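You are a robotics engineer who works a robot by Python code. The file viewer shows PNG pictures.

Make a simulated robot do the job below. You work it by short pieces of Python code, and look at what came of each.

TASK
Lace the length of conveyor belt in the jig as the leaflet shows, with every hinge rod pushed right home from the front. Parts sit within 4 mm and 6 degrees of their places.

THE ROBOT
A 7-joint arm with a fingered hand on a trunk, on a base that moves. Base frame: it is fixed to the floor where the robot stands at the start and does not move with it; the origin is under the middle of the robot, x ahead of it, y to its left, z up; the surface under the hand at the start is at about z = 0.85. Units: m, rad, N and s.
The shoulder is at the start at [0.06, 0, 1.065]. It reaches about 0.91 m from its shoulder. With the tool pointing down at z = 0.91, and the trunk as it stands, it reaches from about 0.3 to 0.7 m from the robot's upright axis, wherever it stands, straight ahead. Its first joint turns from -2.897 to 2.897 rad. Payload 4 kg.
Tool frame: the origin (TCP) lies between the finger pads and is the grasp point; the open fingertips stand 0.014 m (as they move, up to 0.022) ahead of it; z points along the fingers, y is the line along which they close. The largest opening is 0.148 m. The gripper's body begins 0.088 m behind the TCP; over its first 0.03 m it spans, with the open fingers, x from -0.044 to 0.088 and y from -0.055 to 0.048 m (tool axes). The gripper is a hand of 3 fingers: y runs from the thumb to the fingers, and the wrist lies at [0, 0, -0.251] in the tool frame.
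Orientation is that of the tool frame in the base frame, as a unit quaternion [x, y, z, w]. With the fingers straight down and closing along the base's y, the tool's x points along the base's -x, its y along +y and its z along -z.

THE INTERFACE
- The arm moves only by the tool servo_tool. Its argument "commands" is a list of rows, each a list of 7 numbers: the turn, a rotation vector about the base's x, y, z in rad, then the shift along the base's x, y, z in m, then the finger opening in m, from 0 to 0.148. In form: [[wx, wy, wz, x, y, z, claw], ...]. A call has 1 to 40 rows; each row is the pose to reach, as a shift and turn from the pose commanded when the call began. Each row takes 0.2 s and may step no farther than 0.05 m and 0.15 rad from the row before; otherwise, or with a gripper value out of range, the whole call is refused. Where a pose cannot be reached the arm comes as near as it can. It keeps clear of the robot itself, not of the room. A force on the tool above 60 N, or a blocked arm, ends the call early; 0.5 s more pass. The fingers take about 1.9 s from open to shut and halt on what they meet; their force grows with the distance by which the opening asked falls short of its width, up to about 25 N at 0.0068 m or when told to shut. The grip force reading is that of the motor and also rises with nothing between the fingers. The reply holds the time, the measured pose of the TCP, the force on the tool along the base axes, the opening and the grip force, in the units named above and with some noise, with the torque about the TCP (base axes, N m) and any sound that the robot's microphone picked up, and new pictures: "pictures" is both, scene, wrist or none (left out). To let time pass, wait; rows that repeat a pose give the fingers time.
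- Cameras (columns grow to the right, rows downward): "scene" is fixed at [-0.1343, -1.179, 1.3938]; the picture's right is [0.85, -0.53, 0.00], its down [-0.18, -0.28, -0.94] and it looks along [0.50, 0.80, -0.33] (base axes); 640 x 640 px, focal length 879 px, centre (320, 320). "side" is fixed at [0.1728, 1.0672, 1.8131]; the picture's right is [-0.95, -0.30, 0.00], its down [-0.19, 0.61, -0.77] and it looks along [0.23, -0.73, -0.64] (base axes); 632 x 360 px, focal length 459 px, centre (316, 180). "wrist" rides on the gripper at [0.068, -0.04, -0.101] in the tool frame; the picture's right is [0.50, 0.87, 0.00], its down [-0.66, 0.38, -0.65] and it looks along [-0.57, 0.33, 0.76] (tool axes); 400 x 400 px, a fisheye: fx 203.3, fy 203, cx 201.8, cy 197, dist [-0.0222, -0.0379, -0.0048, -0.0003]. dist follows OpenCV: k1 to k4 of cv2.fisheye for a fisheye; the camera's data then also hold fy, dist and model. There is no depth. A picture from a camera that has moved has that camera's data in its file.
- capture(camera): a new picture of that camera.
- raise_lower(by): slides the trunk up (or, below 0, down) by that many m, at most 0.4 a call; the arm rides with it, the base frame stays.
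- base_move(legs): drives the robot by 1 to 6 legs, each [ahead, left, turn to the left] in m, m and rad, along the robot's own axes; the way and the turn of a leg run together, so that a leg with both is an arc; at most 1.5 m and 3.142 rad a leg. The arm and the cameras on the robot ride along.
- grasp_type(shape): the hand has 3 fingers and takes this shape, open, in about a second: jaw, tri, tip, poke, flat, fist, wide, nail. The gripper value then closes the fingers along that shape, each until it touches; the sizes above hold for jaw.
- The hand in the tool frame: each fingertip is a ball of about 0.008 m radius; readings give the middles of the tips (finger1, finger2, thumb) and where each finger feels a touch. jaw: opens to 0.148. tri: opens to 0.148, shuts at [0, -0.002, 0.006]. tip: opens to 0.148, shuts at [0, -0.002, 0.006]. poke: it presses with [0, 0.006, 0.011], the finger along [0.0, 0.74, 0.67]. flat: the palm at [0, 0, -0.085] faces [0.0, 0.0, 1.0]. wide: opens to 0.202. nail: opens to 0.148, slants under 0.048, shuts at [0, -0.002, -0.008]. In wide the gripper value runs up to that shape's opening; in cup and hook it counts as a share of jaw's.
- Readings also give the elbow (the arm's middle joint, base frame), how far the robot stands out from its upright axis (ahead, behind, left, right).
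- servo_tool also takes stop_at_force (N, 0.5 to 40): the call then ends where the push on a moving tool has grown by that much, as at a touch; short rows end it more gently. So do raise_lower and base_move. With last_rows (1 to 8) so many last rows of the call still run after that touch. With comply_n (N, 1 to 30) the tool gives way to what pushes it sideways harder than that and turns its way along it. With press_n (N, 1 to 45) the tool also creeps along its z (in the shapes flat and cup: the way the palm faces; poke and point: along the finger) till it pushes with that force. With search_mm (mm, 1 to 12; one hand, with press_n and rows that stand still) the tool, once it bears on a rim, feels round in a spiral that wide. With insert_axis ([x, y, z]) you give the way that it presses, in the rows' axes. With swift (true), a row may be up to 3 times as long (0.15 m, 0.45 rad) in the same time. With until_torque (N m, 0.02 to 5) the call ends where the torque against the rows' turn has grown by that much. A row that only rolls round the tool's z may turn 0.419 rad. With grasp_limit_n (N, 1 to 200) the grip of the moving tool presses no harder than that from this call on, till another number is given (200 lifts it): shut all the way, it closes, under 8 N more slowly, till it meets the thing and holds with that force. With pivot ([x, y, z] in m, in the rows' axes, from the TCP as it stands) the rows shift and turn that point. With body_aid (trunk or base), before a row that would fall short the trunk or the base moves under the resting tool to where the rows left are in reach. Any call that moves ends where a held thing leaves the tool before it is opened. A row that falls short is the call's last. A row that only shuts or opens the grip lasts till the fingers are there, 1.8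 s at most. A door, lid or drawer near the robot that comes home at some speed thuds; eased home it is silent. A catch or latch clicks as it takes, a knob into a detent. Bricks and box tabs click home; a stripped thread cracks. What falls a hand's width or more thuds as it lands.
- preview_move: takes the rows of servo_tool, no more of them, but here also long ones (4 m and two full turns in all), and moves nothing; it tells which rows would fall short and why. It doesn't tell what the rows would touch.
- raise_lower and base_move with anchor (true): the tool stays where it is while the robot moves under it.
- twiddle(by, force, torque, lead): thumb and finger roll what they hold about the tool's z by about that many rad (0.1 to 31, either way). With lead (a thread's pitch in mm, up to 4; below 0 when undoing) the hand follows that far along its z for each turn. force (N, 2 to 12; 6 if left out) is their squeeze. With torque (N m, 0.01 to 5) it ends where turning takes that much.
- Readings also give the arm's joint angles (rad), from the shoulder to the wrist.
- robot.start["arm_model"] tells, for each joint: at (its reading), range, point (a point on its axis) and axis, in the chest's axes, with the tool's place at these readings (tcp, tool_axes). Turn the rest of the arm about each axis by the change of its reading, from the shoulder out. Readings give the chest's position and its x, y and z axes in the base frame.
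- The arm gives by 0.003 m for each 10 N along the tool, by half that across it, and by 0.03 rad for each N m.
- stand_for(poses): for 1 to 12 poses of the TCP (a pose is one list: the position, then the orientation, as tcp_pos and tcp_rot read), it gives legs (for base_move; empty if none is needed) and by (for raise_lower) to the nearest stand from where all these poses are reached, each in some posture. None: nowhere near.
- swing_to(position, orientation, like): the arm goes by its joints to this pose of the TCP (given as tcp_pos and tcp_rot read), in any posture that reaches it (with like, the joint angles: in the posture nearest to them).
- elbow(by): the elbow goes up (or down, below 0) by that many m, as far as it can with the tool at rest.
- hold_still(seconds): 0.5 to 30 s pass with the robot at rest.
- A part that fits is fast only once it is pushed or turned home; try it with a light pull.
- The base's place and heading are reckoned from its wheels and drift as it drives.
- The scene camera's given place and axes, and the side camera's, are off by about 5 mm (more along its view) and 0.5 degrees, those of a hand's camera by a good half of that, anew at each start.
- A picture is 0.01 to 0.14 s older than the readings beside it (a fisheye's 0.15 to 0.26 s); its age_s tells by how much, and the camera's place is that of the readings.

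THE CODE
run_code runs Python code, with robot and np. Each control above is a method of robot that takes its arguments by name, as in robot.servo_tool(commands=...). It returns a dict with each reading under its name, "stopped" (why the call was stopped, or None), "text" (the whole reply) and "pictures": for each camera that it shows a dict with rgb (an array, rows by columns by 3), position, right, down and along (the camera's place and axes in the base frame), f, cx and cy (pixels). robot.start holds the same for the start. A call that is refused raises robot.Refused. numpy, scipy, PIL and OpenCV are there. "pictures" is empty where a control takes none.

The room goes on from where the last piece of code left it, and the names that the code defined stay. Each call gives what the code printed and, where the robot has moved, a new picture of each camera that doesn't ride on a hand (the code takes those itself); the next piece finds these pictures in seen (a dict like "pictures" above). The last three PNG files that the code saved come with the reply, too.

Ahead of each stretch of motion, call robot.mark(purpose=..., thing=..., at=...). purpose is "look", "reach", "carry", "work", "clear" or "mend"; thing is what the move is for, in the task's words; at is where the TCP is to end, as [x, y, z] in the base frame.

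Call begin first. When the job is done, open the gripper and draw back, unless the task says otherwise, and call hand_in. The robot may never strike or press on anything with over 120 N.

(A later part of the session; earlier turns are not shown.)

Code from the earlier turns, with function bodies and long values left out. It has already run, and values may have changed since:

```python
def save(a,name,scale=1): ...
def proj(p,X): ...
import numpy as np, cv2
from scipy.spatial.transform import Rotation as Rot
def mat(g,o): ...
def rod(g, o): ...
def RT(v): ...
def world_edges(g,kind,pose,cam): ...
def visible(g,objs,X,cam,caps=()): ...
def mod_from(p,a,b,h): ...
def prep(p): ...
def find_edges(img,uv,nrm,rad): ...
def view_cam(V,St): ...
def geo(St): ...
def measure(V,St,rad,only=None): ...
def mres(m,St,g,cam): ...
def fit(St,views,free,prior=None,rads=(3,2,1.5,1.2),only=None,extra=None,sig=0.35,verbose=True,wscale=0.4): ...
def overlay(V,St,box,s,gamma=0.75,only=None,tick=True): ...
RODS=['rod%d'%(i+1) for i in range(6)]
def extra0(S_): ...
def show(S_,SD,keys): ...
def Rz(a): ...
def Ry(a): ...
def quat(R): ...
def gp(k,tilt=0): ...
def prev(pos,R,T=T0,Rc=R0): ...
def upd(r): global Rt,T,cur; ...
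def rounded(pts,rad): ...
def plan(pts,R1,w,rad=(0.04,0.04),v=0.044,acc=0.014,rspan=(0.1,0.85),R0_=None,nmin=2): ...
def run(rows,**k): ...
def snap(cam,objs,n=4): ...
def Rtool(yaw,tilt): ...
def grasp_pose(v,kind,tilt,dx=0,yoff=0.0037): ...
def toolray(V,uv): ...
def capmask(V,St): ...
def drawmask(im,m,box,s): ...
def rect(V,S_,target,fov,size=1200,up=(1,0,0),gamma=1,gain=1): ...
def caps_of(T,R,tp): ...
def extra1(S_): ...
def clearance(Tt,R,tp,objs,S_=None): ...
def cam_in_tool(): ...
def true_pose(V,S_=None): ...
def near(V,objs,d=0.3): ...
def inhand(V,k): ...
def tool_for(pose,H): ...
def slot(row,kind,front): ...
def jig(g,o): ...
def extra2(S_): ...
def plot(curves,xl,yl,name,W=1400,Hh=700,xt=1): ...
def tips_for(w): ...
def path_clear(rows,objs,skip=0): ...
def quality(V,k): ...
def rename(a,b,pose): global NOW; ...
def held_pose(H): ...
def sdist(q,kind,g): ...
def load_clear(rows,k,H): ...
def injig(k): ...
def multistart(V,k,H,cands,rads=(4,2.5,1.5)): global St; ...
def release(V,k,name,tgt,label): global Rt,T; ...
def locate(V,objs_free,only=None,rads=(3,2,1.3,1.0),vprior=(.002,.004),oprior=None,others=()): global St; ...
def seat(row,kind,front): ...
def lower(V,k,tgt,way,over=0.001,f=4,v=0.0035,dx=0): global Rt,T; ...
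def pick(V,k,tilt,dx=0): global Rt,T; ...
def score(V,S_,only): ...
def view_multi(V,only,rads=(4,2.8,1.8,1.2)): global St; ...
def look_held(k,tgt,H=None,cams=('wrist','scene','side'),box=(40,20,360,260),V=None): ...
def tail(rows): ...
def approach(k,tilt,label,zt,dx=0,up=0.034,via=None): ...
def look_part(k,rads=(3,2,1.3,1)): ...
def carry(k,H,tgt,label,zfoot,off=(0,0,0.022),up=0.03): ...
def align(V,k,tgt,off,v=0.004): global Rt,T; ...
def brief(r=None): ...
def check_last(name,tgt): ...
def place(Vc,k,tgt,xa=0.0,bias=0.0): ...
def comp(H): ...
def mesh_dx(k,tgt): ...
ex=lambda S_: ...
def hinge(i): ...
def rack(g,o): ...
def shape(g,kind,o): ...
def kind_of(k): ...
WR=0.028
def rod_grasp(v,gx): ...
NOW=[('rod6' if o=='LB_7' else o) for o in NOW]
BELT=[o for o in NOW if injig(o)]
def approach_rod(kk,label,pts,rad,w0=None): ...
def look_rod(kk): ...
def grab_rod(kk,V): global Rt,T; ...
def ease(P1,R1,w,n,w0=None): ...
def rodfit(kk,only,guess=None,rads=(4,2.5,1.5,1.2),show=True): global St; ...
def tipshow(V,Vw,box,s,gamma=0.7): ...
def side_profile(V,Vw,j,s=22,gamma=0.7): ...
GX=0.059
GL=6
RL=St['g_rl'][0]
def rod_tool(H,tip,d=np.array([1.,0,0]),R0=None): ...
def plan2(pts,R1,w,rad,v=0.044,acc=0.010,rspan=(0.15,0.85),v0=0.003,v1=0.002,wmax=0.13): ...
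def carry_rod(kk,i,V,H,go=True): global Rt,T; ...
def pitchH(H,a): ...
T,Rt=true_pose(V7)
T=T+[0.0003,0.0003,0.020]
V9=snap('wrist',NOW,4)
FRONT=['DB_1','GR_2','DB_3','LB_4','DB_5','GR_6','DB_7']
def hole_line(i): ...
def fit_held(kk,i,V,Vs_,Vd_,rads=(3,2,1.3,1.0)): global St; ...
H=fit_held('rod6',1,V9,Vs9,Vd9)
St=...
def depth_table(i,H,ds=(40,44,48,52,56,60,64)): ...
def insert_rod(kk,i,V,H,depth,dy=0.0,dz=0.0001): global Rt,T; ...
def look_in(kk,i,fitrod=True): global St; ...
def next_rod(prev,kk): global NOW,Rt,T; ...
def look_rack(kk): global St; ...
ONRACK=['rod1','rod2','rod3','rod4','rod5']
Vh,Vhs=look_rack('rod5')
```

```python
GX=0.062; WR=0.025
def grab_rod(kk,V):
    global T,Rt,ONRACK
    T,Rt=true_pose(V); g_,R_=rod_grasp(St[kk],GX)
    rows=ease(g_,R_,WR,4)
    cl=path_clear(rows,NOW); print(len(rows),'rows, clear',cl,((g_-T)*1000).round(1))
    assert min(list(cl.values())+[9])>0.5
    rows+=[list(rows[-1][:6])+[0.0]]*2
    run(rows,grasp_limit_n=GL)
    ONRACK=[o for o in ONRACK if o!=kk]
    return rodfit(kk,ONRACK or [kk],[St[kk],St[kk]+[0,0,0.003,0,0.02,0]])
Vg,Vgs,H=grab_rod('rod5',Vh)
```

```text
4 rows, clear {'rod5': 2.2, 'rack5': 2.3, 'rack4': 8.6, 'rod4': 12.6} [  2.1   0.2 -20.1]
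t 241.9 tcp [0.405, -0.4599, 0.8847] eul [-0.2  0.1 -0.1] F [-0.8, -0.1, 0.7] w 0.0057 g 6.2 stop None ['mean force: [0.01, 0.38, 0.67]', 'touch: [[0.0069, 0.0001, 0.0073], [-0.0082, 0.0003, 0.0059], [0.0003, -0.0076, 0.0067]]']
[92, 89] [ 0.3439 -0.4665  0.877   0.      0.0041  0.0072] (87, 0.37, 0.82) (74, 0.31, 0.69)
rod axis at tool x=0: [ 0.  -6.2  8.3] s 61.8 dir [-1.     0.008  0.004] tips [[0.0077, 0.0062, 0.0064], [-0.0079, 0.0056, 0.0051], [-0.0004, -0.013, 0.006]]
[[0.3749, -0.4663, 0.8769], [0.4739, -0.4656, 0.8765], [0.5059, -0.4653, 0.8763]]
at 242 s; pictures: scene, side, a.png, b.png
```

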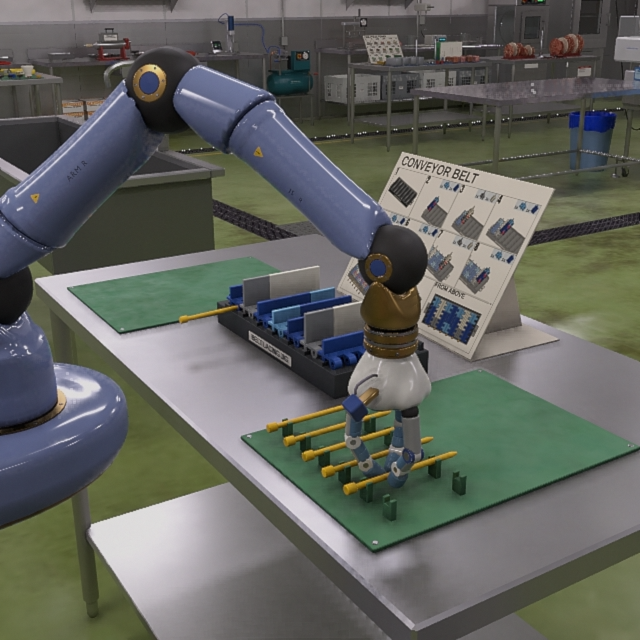

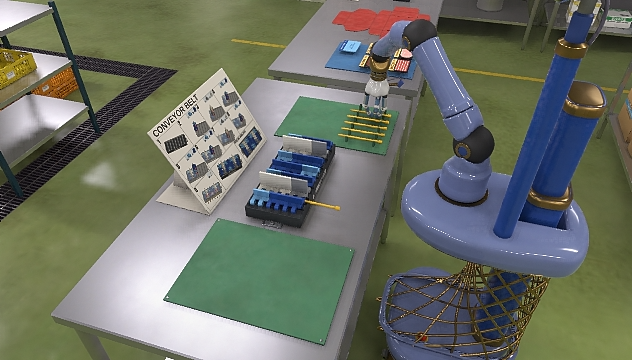

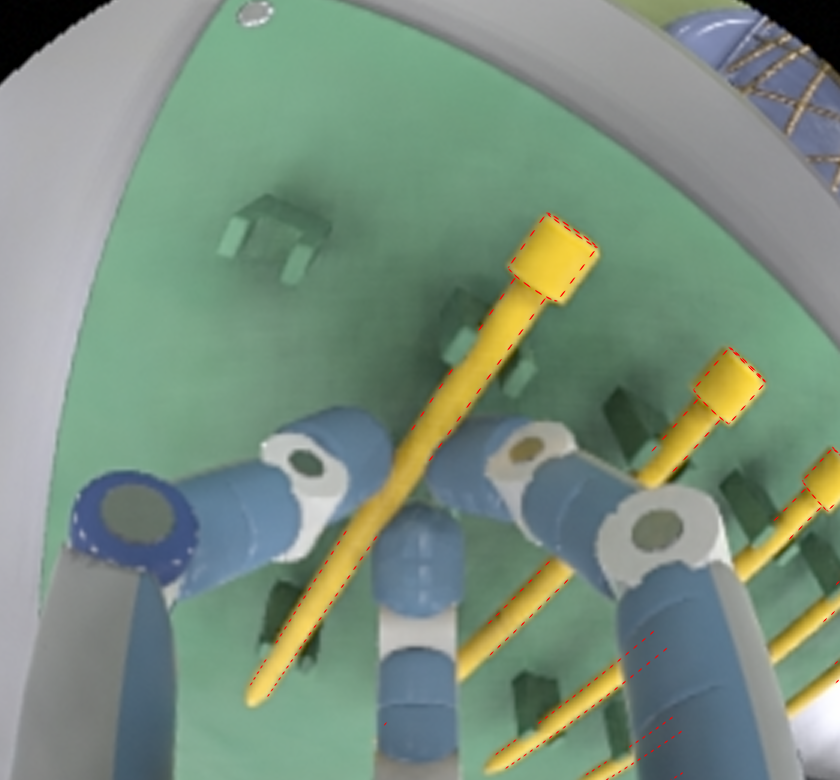

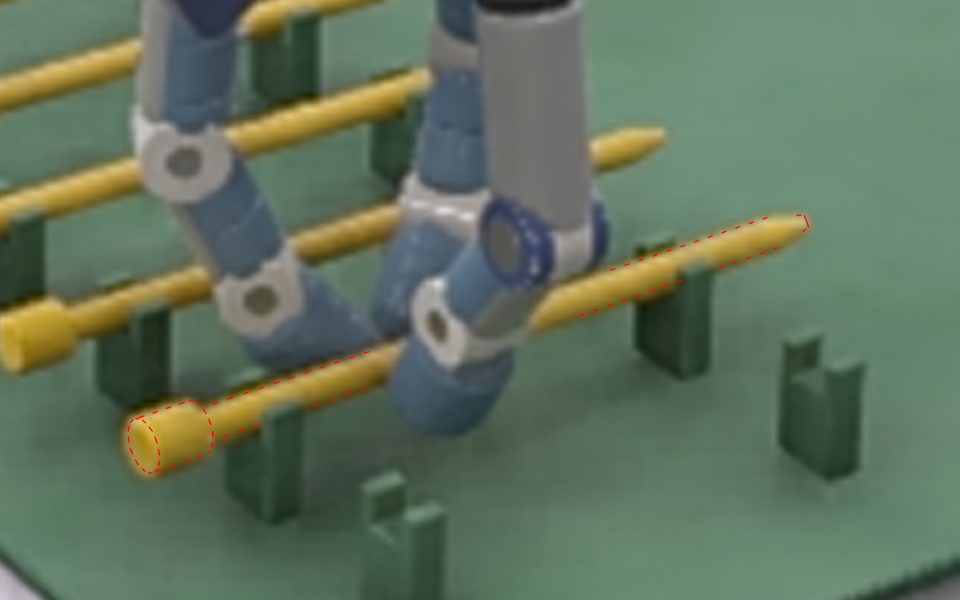

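```python
def settleH(H):
    H=pitchH(H,0.012); return H[0]+[0,0,-0.0006],H[1]
def carry_rod(kk,i,V,H):
    global T,Rt
    T,Rt=true_pose(V); P,R=rod_tool(H,hinge(i)+[-0.012,0,0.0003])
    pts=[T+[0,0,0.038],np.array([P[0]-0.014,max(T[1]+0.06,-0.27),T[2]+0.040]),P+[-0.014,-0.004,0.002],P]; rad=[0.026,0.05,0.014]
    if pts[1][1]>pts[2][1]-0.05: pts[1][1]=pts[0][1]+0.45*(pts[2][1]-pts[0][1])
    rows=plan2(pts,R,0.0,rad=rad,v=0.044,acc=0.008,rspan=(0.2,0.8)); rows=rows+[rows[-1]]*2
    others=[o for o in NOW if o!=kk]; c1=path_clear(rows,others,2); c2=load_clear(rows[1:],kk,H)
    print(len(rows),'rows; fingers',c1,'load',c2); assert min(list(c1.values())+list(c2.values())+[9])>3
    pv=robot.preview_move(commands=[[float(x) for x in r] for r in rows])['text']; assert pv.startswith('every row'),pv
    robot.mark(purpose='carry',thing='hinge rod',at=P.tolist()); run(rows)
    St[kk]=np.r_[P+R@H[0],0,0,0]
def at_hole(kk,i,H):
    global St
    V=snap('wrist',NOW,4); Vs_=snap('scene',NOW,6); Vd_=snap('side',NOW,6)
    view_multi(V,BELT+['jig']); Tt_,R_t=true_pose(V); d=R_t@H[1][:,0]; print('true',Tt_.round(4))
    St[kk]=np.r_[Tt_+R_t@H[0],0,-np.arcsin(d[2]),np.arctan2(d[1],d[0])]
    H=fit_held(kk,i,V,Vs_,Vd_,rads=(4,2.8,2,1.3,1.0))
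    ks=[FRONT[i-1],FRONT[i]]
    St,_=fit(St,[V,Vs_,Vd_],{k_:[0,1,5] for k_ in ks},{k_:(St[k_].copy(),[.0007]*3+[.01]*3) for k_ in ks},rads=(1.5,1.2,1),only=ks,verbose=False)
    print({k_:((v_-hinge(i))[:,1]*1000).round(1).tolist() for k_,v_ in hole_line(i).items()})
    save(overlay(V,St,(60,80,280,300),4.2,only=BELT+['jig',kk]),'a.png')
    c=proj(view_cam(Vs_,St),np.array([hinge(i)]))[0].astype(int)
    save(overlay(Vs_,St,(c[0]-110,c[1]-40,c[0]+30,c[1]+40),7,only=ks+[kk]),'b.png')
    return V,H
H=settleH(H); carry_rod('rod5',2,Vg,H); Vi,H=at_hole('rod5',2,H)
depth_table(2,H,ds=(40,42,44,46))
```

```text
21 rows; fingers {} load {'jig': np.float64(10.7), 'rack5': np.float64(7.3)}
t 246.2 tcp [0.3872, 0.068, 0.906] eul [-0.1 -0.8 -0.7] F [0.1, 0.1, 0.2] w 0.0065 g 5.9 stop None ['mean force: [0.08, -0.01, 0.03]', 'touch: [[0.0033, 0.0026, 0.0057], [-0.0029, 0.0021, 0.0061], [0.0007, -0.0071, 0.0074]]']
view [892, 892, 892, 891] [-1.4  0.6 -0.8 -0.6 -0.9  0.5]
true [0.3878 0.069  0.9049]
q (92, 0.36, 0.75) (96, 0.35, 0.71) (66, 0.41, 0.8) | tip-hole [-12.8   0.3   1.6] dir [ 0.9998 -0.0128  0.0177] | pinch [ 0.  -5.4  8.8] s 61.6 [-1.    -0.001 -0.002]
{'GR_2': [-0.1, -0.1], 'DB_3': [-0.4, -0.1], 'WH_2': [0.5, 0.4], 'LB_3': [-0.6, -0.3]}
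40 [0.4406 0.0673 0.9051] shut {'GR_2': 14.8} open {'GR_2': 5.1}
42 [0.4426 0.0673 0.9051] shut {'GR_2': 12.9} open {'GR_2': 3.1}
44 [0.4446 0.0673 0.9051] shut {'GR_2': 11.0} open {'GR_2': 1.2}
46 [0.4466 0.0673 0.9051] shut {'GR_2': 9.2} open {'GR_2': -0.7}
at 246 s; pictures: scene, side, a.png, b.png
```

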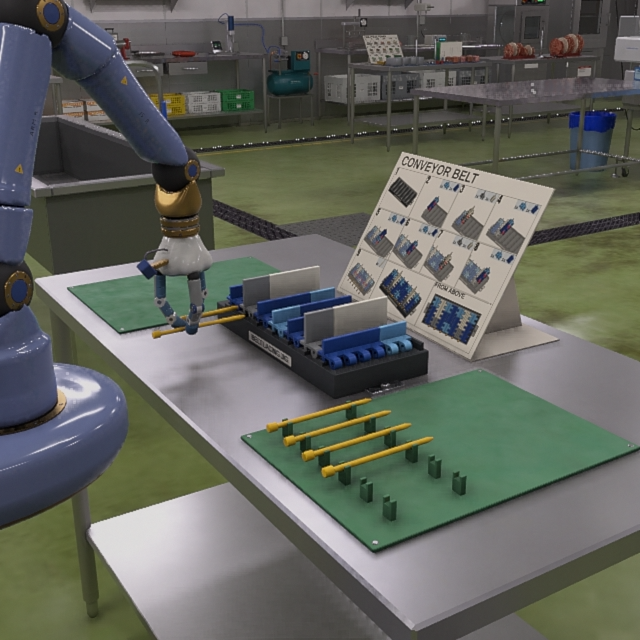

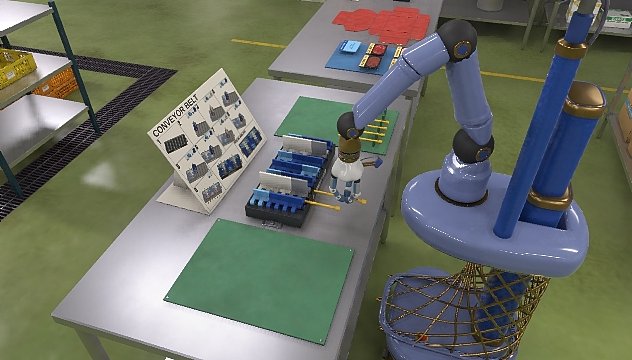

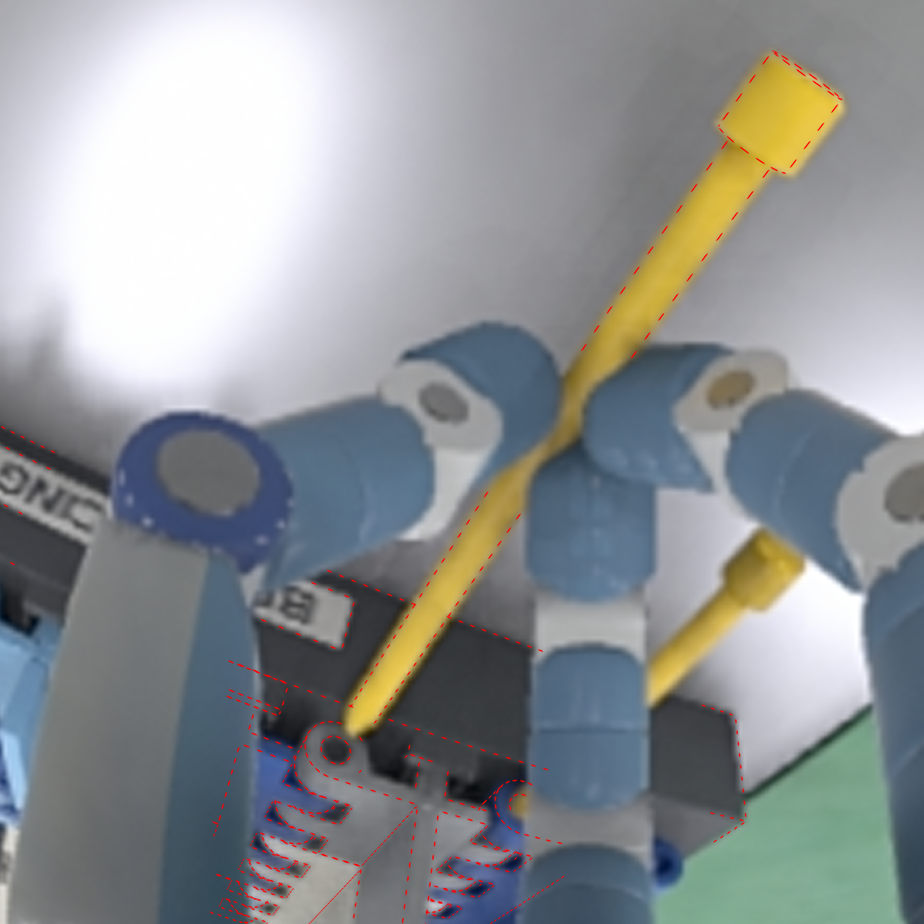

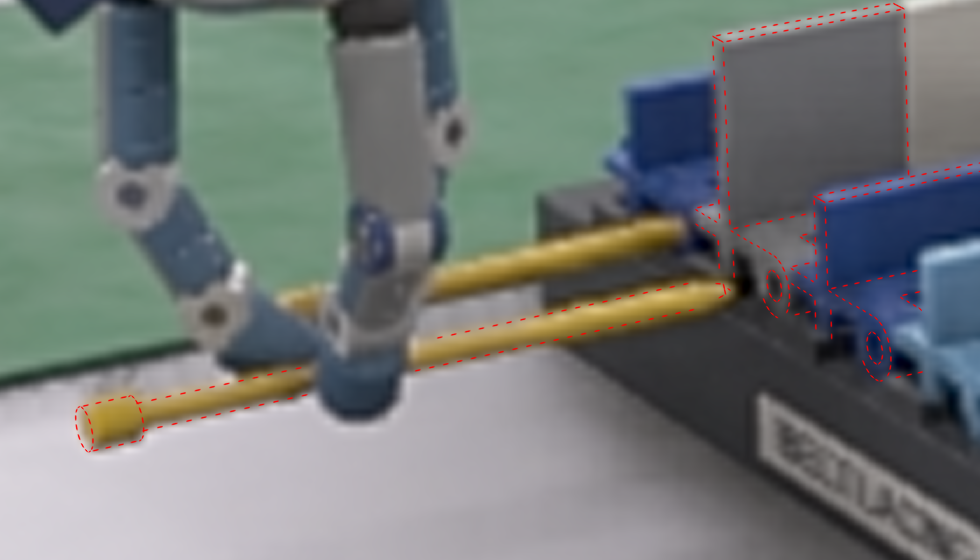

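```python
def insert_rod(kk,i,V,H,depth,dy=0.0,dz=0.0,sag=-0.0011):
    global T,Rt
    T,Rt=true_pose(V); h=hinge(i)+[0,dy,dz]
    P0,R=rod_tool(H,h+[-0.004,0,0],R0=Rt); P1,_=rod_tool(H,h+[depth,0,sag],R0=Rt)
    rv=Rot.from_matrix(R@Rt.T).as_rotvec()
    rows=[list(rv*u)+list((P0-T)*[ux,u,u])+[0.0] for u,ux in[(0.6,0.4),(1,1)]]
    n=int(np.ceil((P1-P0)[0]/0.005))
    rows+=[list(rv)+list(P0+(P1-P0)*j/n-T)+[0.0] for j in range(1,n+1)]
    print('turn',rv.round(4),'shift',((P0-T)*1000).round(1),'end',P1.round(4))
    robot.mark(purpose='work',thing='hinge rod',at=P1.tolist())
    run(rows+[rows[-1]],stop_at_force=4)
    St[kk]=np.r_[h+[depth-RL,0,0],0,0,0]
insert_rod('rod5',2,Vi,H,0.041,dy=-0.0002)
Vj,Vjs,Vjd,Hj=look_in('rod5',2)
```

```text
turn [-0.      0.0177  0.0128] shift [ 8.8 -1.8  0.2] end [0.4416 0.0672 0.904 ]
t 249.1 tcp [0.4419, 0.0665, 0.9013] eul [0.1 0.1 0.2] F [-0.3, 0.6, 0.3] w 0.0065 g 6.0 stop None ['touch: [[0.0029, 0.002, 0.0063], [-0.0036, 0.002, 0.0061], [0.0002, -0.0068, 0.0064]]']
view [849, 849, 848, 846] [-1.   0.3 -0.4  3.  -2.7 -1.2]
true [0.4411 0.0669 0.902 ]
q (68, 0.39, 0.71) (72, 0.26, 0.68) (41, 0.28, 0.78) | tip-hole [40.3 -0.6  2.7] dir [0.9985 0.0004 0.0553] | pinch [ 0.  -5.6  8.5] s 61.6 [-0.998 -0.004 -0.055]
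at 249 s; pictures: scene, side, a.png, b.png
```

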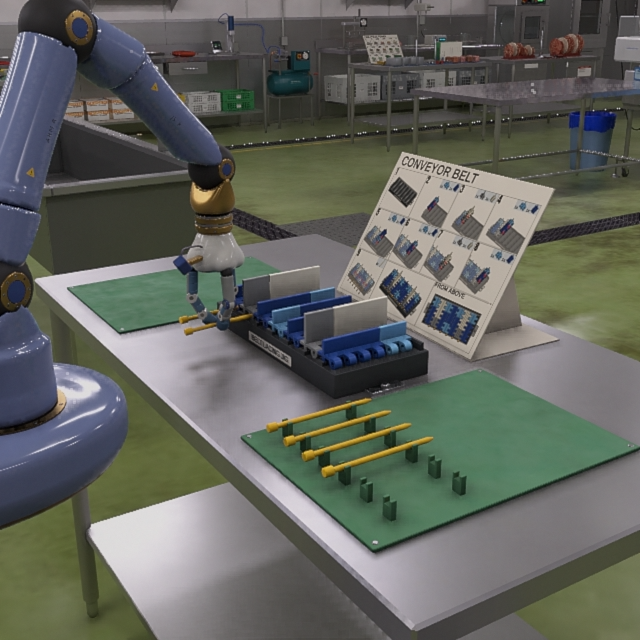

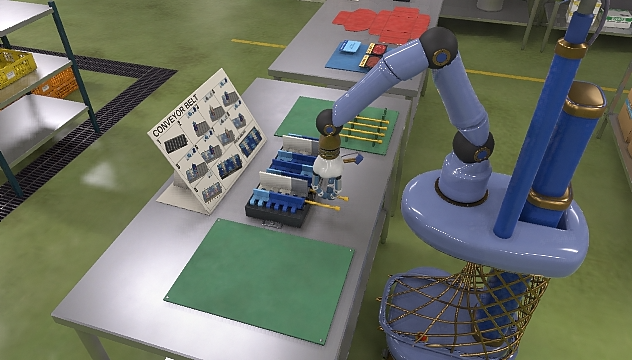

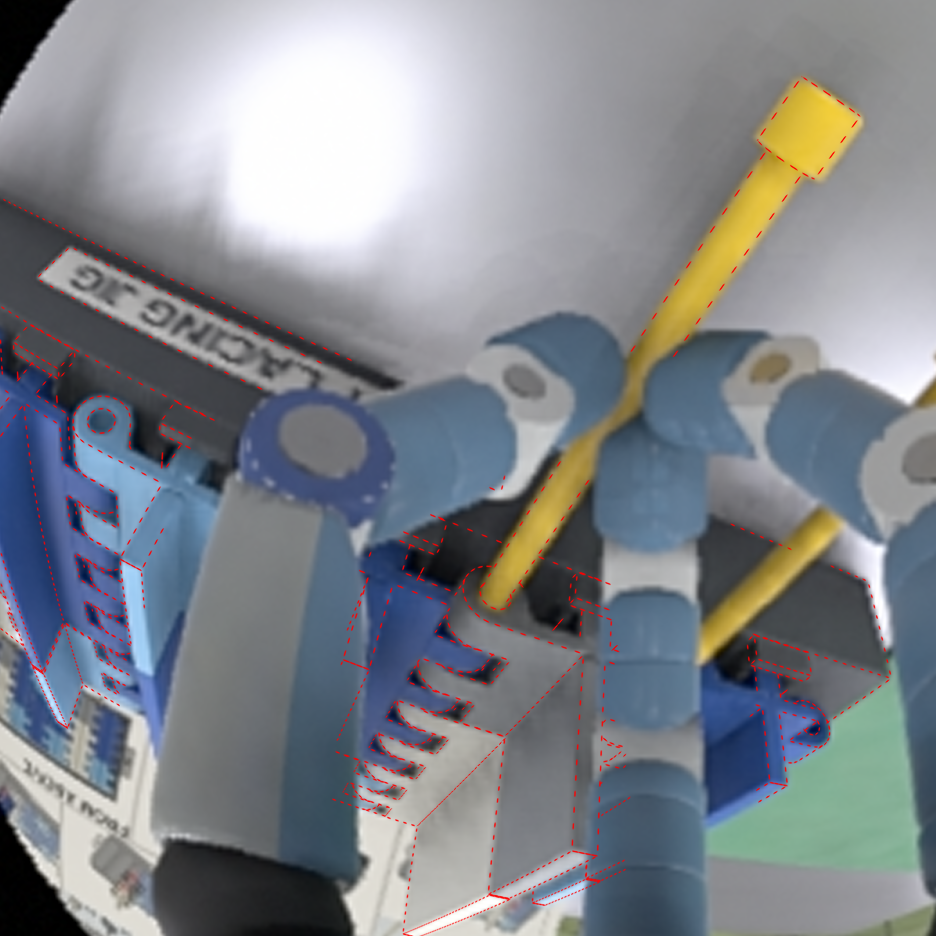

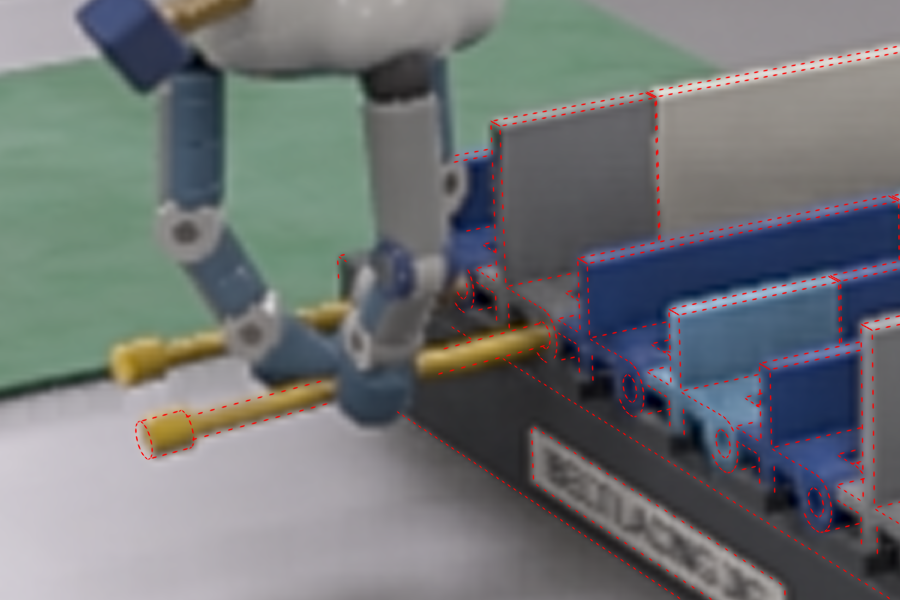

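```python
next_rod('rod5','rod4')
Vh,Vhs=look_rack('rod4')
```

```text
20 rows; clear {'GR_2': 4.4, 'rod6': 14.6, 'rod4': 12.9, 'rack4': 13.3} own rod {}
t 250.1 tcp [0.4419, 0.0664, 0.9012] eul [0.1 0.1 0.2] F [-0.1, 1.3, -0.2] w 0.0208 g 0.1 stop None ['mean force: [-0.13, 0.02, 0.18]']
t 254.0 tcp [0.4067, -0.4141, 0.9067] eul [-0.5  0.2  0.1] F [1.0, -0.1, -0.2] w 0.0241 g 0.0 stop None ['mean force: [0.24, 0.24, -0.4]']
 view [ 0.3 -0.1 -0.4  0.  -0.7  0.7]
moved [0.1 0.  0.2] quality (102, 0.25, 0.78) read-true [-0.  -0.6  0.6]
at 254 s; pictures: scene, side, a.png, b.png
```

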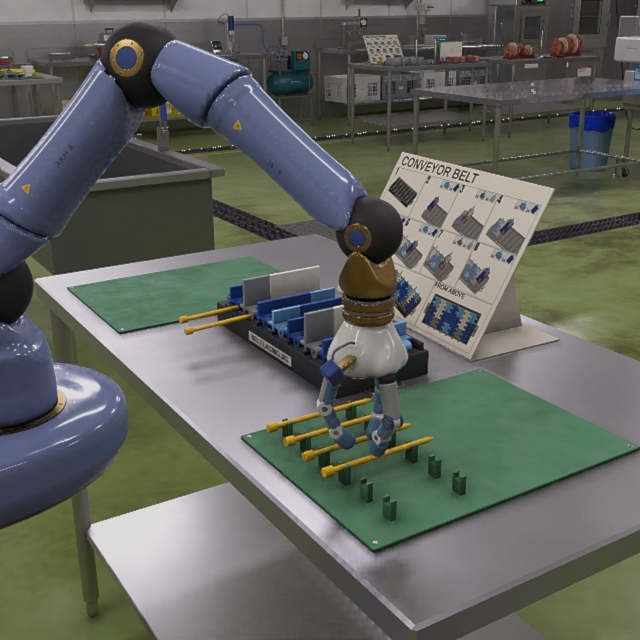

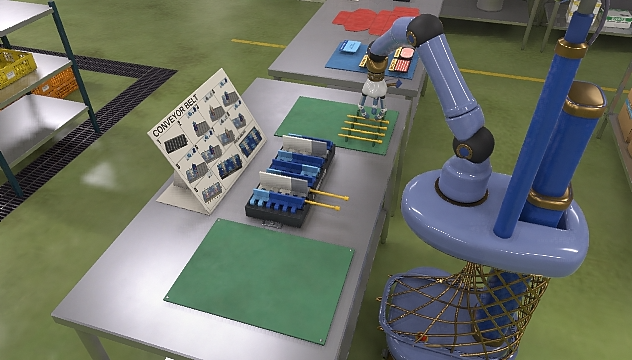

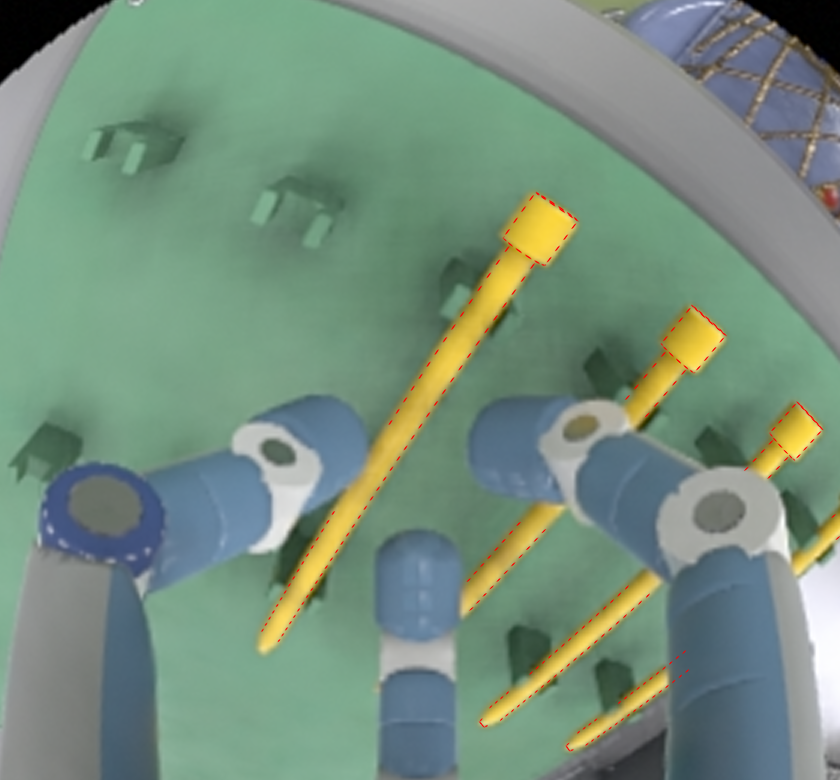

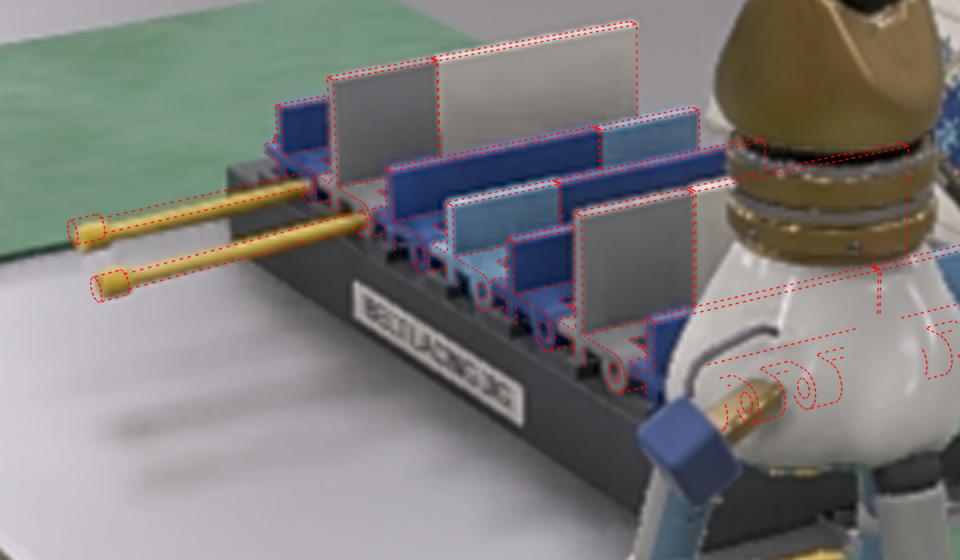

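```python
def fetch(kk,i,Vh):
    Vg,Vgs,H=grab_rod(kk,Vh); ax=H[1][:,0]; pin=H[0]+ax*(-H[0][0]/ax[0])
    assert abs(pin[2]-0.0078)<0.002 and abs(ax[2])<0.05 and cur['grasp_force']>4.5 and 0.004<cur['gripper_width']<0.008,'odd grasp'
    H=pitchH(H,0.004); carry_rod(kk,i,Vg,H); return at_hole(kk,i,H)
Vi,H=fetch('rod4',3,Vh)
depth_table(3,H,ds=(48,50,52,54))
```

```text
4 rows, clear {'rod4': 2.2, 'rack4': 2.0, 'rack3': 8.6, 'rod3': 12.7} [ -1.2  -0.5 -21.4]
t 256.5 tcp [0.4055, -0.4152, 0.886] eul [0.1 0.1 0. ] F [-0.7, 0.2, 0.1] w 0.0051 g 5.9 stop None ['mean force: [0.08, 0.19, 0.56]', 'touch: [[0.0065, 0.0004, 0.0074], [-0.0068, -0.0001, 0.0075], [-0.0001, -0.0076, 0.0074]]']
[93, 92] [ 0.3435 -0.4204  0.8765  0.     -0.0001 -0.0002] (92, 0.36, 0.61) (79, 0.28, 0.71)
rod axis at tool x=0: [ 0.  -6.   8.9] s 62.7 dir [-1.    -0.002 -0.001] tips [[0.0076, 0.0051, 0.0075], [-0.0064, 0.0051, 0.0067], [0.0005, -0.0146, 0.0058]]
[[0.3745, -0.4204, 0.8765], [0.4735, -0.4204, 0.8765], [0.5055, -0.4204, 0.8765]]
19 rows; fingers {} load {'jig': np.float64(10.7), 'rack4': np.float64(7.1)}
t 260.4 tcp [0.3879, 0.0164, 0.9048] eul [-0.  -0.1  0.1] F [-0.7, 1.5, -1.0] w 0.0059 g 6.3 stop None ['mean force: [0.0, 0.03, -0.22]', 'touch: [-, -, [-0.0001, -0.008, 0.007]]']
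view [938, 938, 938, 937] [ 0.1 -0.4 -0.5 -0.7 -2.1  0.5]
true [0.3882 0.0176 0.9055]
q (91, 0.36, 0.75) (95, 0.24, 0.81) (65, 0.33, 0.8) | tip-hole [-13.3   1.    0.3] dir [0.9999 0.0108 0.0017] | pinch [ 0.  -6.5  9.1] s 62.5 [-1.     0.01   0.004]
{'DB_3': [-0.4, -0.1], 'LB_4': [-0.3, -0.3], 'LB_3': [-0.6, -0.3], 'DB_4': [-0.2, -0.1]}
48 [0.4496 0.0176 0.9053] shut {'DB_3': 13.8} open {'DB_3': 4.2, 'jig': 14.0}
50 [0.4516 0.0176 0.9053] shut {'DB_3': 12.0} open {'DB_3': 2.3, 'jig': 12.9}
52 [0.4536 0.0176 0.9053] shut {'DB_3': 10.2} open {'DB_3': 0.5, 'jig': 11.7}
54 [0.4556 0.0176 0.9053] shut {'DB_3': 8.5} open {'DB_3': -1.2, 'jig': 10.3}
at 260 s; pictures: scene, side, a.png, b.png
```

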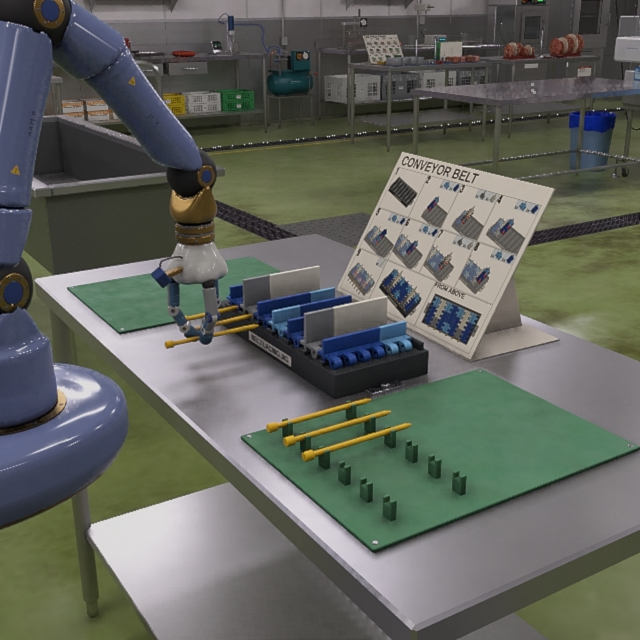

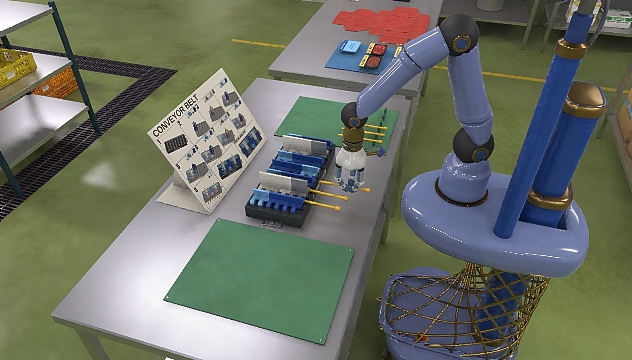

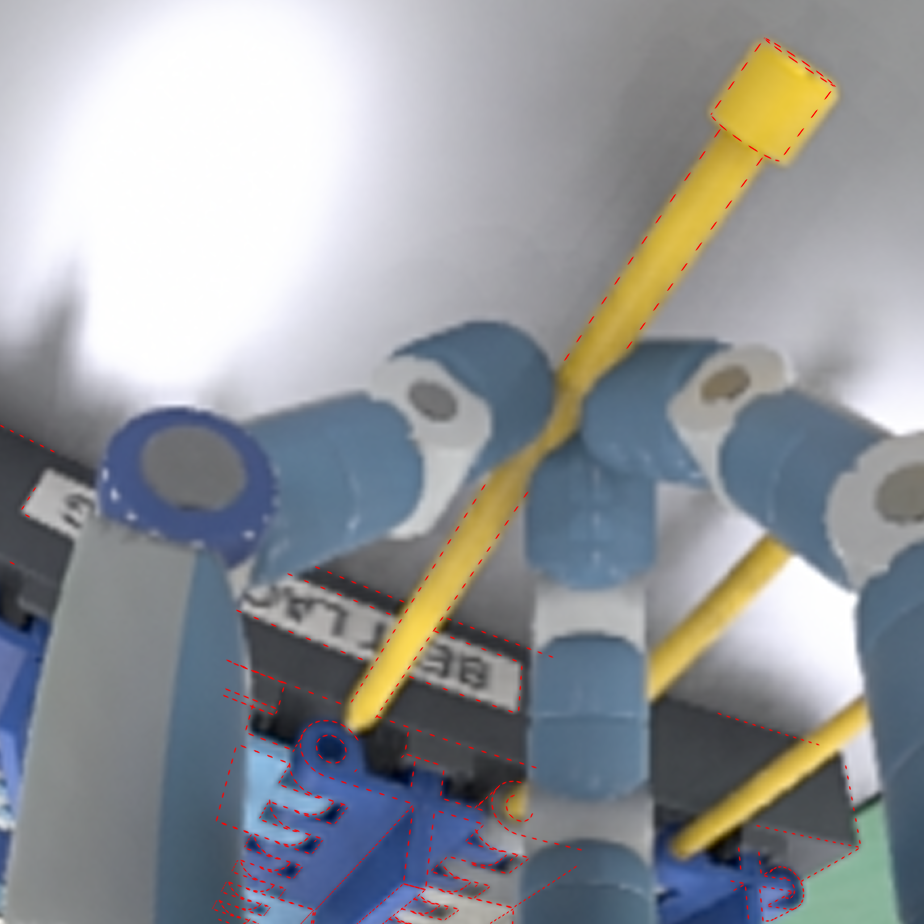

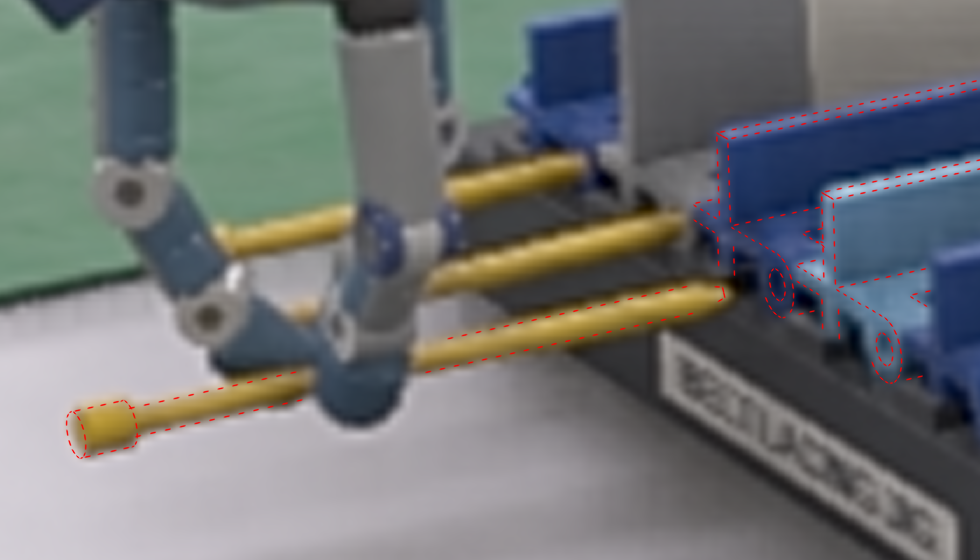

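```python
insert_rod('rod4',3,Vi,H,0.049,dy=-0.0003,sag=0)
Vj,Vjs,Vjd,Hj=look_in('rod4',3)
```

```text
turn [-0.      0.0017 -0.0108] shift [ 9.4 -0.2 -0.2] end [0.4506 0.0173 0.9053]
t 263.4 tcp [0.4496, 0.0166, 0.9059] eul [-0.1 -0.2 -0.9] F [0.0, 0.3, -0.4] w 0.0059 g 5.9 stop None ['touch: [-, -, [0.0, -0.0077, 0.0068]]']
view [898, 897, 897, 896] [-2.5  1.4  0.6  1.3 -5.2  0.4]
true [0.4489 0.0178 0.9052]
q (67, 0.42, 0.63) (69, 0.36, 0.64) (42, 0.43, 0.64) | tip-hole [47.4  0.1  0.4] dir [ 0.9999 -0.0041  0.0119] | pinch [ 0.  -6.2  9.8] s 62.5 [-1.     0.013 -0.004]
at 263 s; pictures: scene, side, a.png, b.png
```

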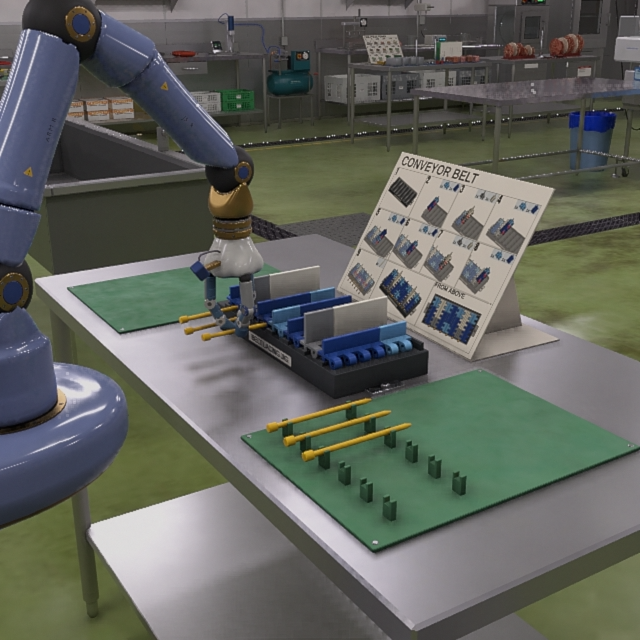

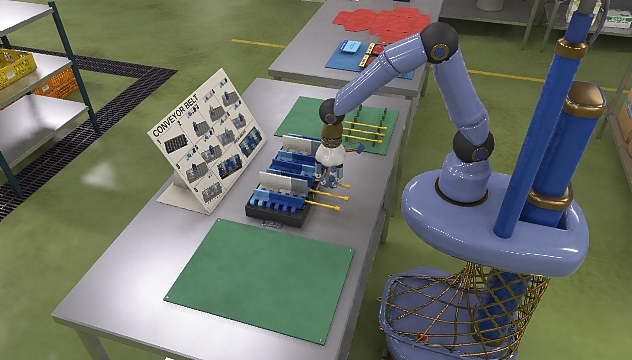

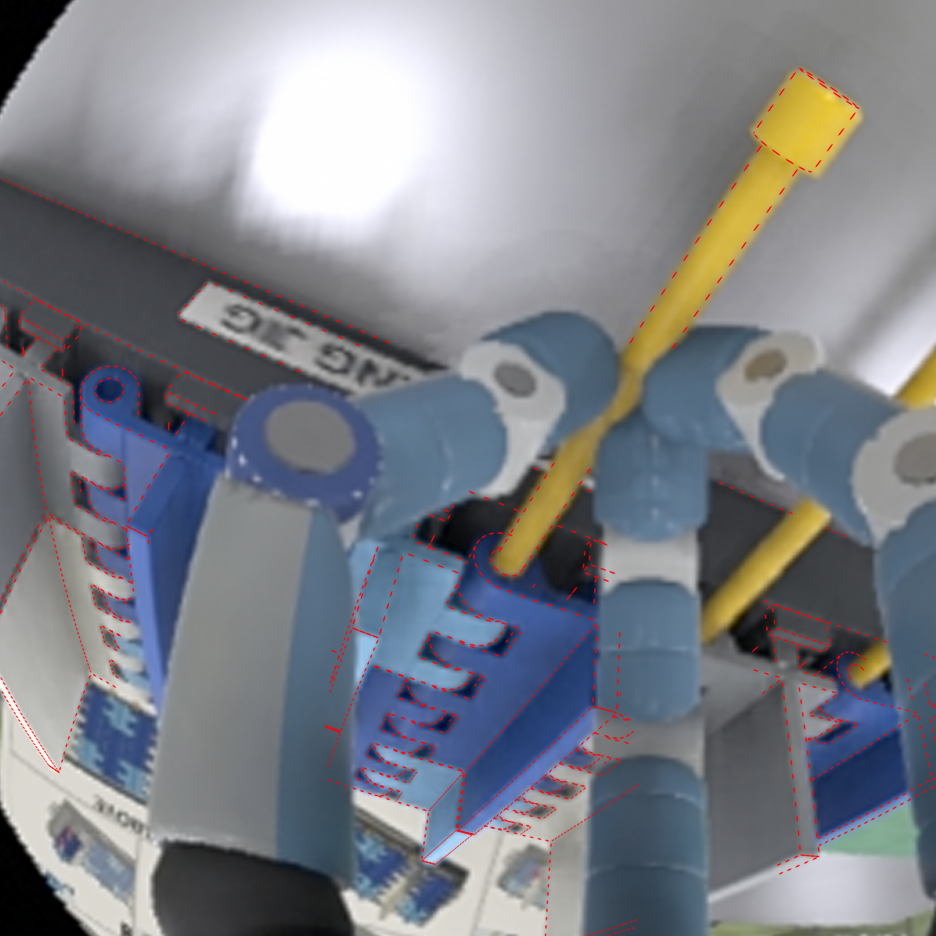

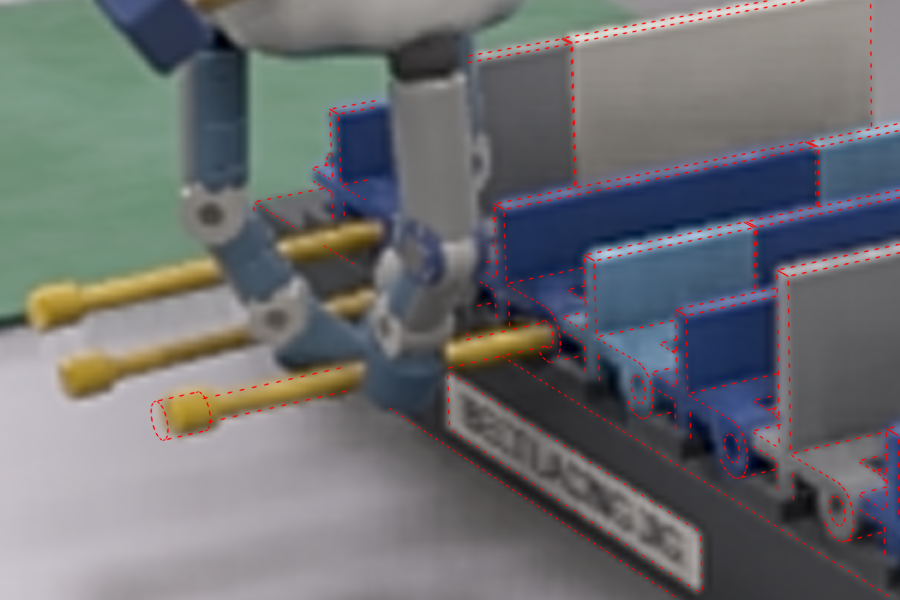

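```python
next_rod('rod4','rod3')
Vh,Vhs=look_rack('rod3')
```

```text
18 rows; clear {'DB_3': 4.5, 'jig': 14.3, 'rod3': 12.9, 'rack3': 13.3} own rod {}
t 264.3 tcp [0.4493, 0.0167, 0.9061] eul [-0.1 -0.3 -0.9] F [0.1, 0.0, -0.2] w 0.0211 g 0.0 stop None ['mean force: [-0.06, -0.12, -0.12]']
t 267.8 tcp [0.4052, -0.3703, 0.9047] eul [-0.2  0.2  0.2] F [0.5, -0.2, -0.3] w 0.0258 g 0.2 stop None ['mean force: [0.16, -0.08, -0.45]']
 view [-1.3  0.4 -1.  -0.4 -0.1  0.7]
moved [ 0.1 -0.1  0.3] quality (103, 0.22, 0.83) read-true [-1.6 -1.2  0.2]
at 268 s; pictures: scene, side, a.png, b.png
```

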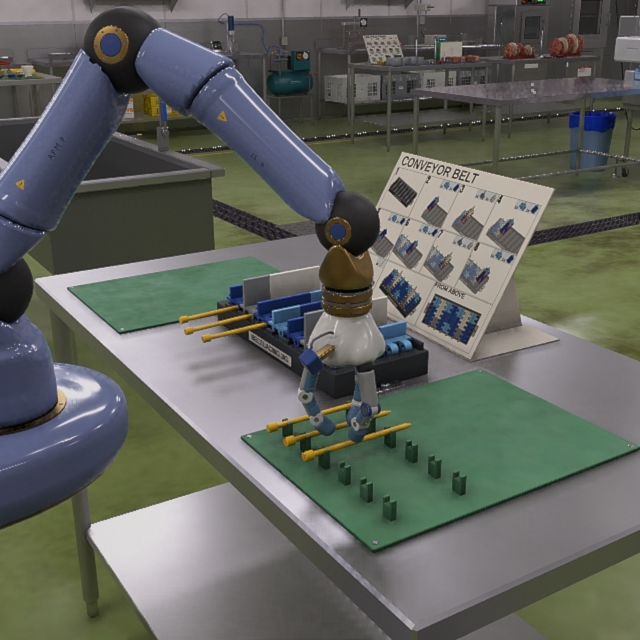

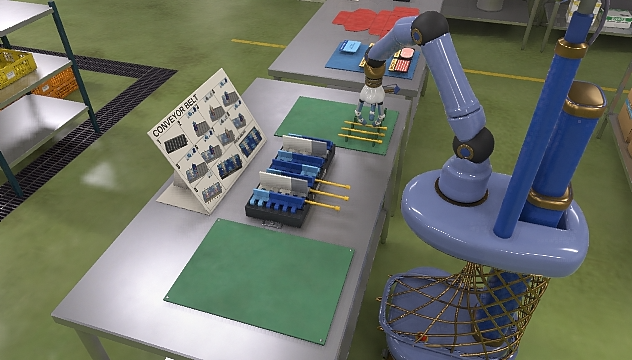

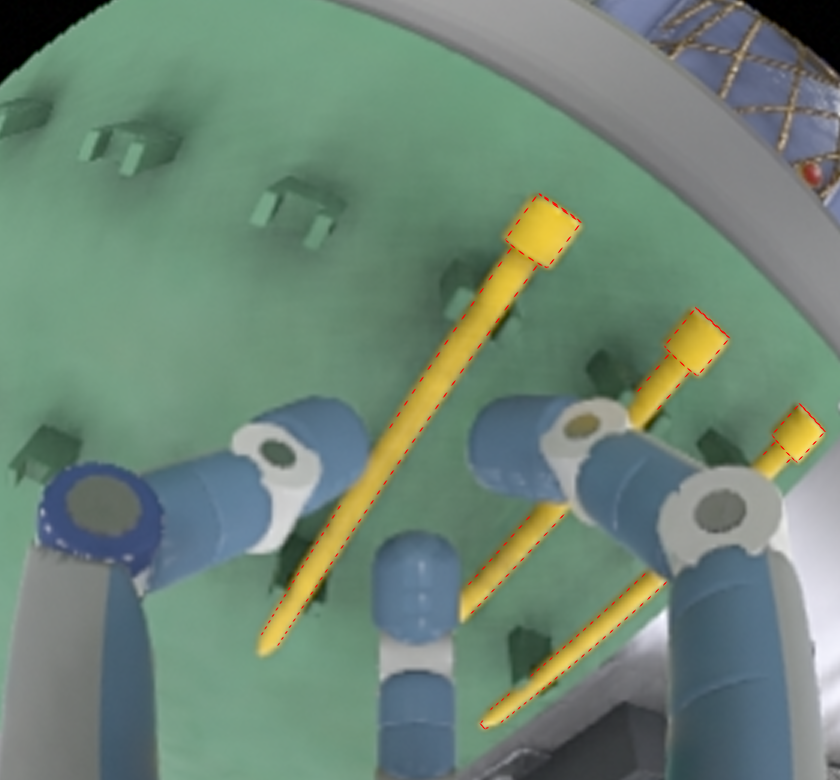

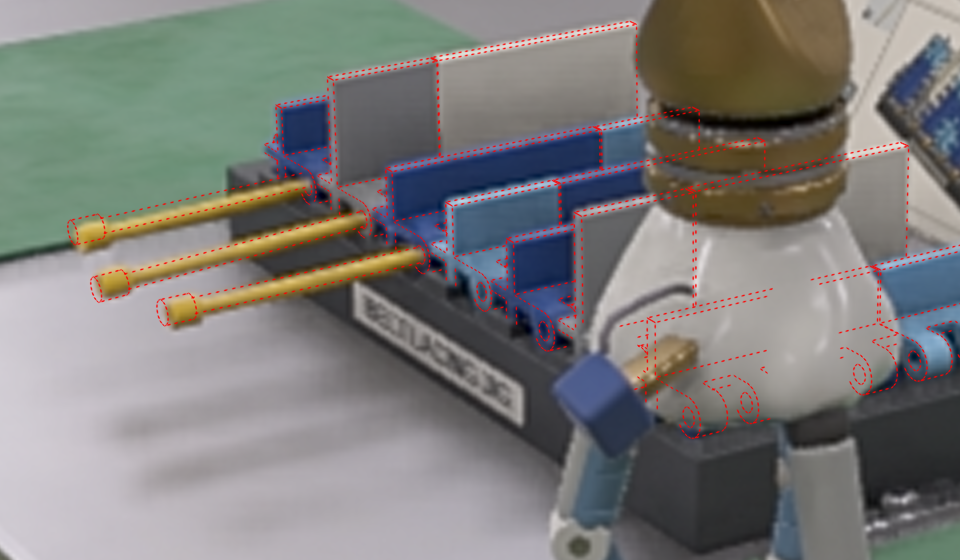

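```python
ROFF=np.array([0,-0.0055,0.0082])
Vi,H=fetch('rod3',4,Vh)
depth_table(4,H,ds=(48,50,52,54))
```

```text
4 rows, clear {'rod3': 2.0, 'rack3': 2.0, 'rack2': 8.3, 'rod2': 12.4} [ -1.3   0.1 -20. ]
t 270.5 tcp [0.4054, -0.3694, 0.8863] eul [-0.2  0.2  0.2] F [-0.2, 0.0, 0.7] w 0.008 g 5.4 stop None ['mean force: [-0.28, 0.14, 0.48]', 'touch: [[0.0037, 0.0013, 0.0059], [-0.0042, 0.0014, 0.0054], [-0.0002, -0.008, 0.0061]]']
[97, 97] [ 0.3434 -0.3757  0.8768  0.      0.0021  0.0054] (91, 0.36, 0.77) (82, 0.33, 0.67)
rod axis at tool x=0: [ 0.  -6.2  7.5] s 62.6 dir [-1.     0.001  0.001] tips [[0.0051, 0.0052, 0.005], [-0.007, 0.0051, 0.0054], [0.0001, -0.0124, 0.0055]]
[[0.3744, -0.3755, 0.8768], [0.4734, -0.375, 0.8765], [0.5054, -0.3748, 0.8765]]
Traceback (most recent call last):
  File "code103", line 2, in <module>
    Vi,H=fetch('rod3',4,Vh)
         ~~~~~^^^^^^^^^^^^^
  File "code100", line 3, in fetch
    assert abs(pin[2]-0.0078)<0.002 and abs(ax[2])<0.05 and cur['grasp_force']>4.5 and 0.004<cur['gripper_width']<0.008,'odd grasp'
           ^^^^^^^^^^^^^^^^^^^^^^^^^^^^^^^^^^^^^^^^^^^^^^^^^^^^^^^^^^^^^^^^^^^^^^^^^^^^^^^^^^^^^^^^^^^^^^^^^^^^^^^^^^^^
AssertionError: odd grasp
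at 270 s; pictures: scene, side, a.png, b.png
```

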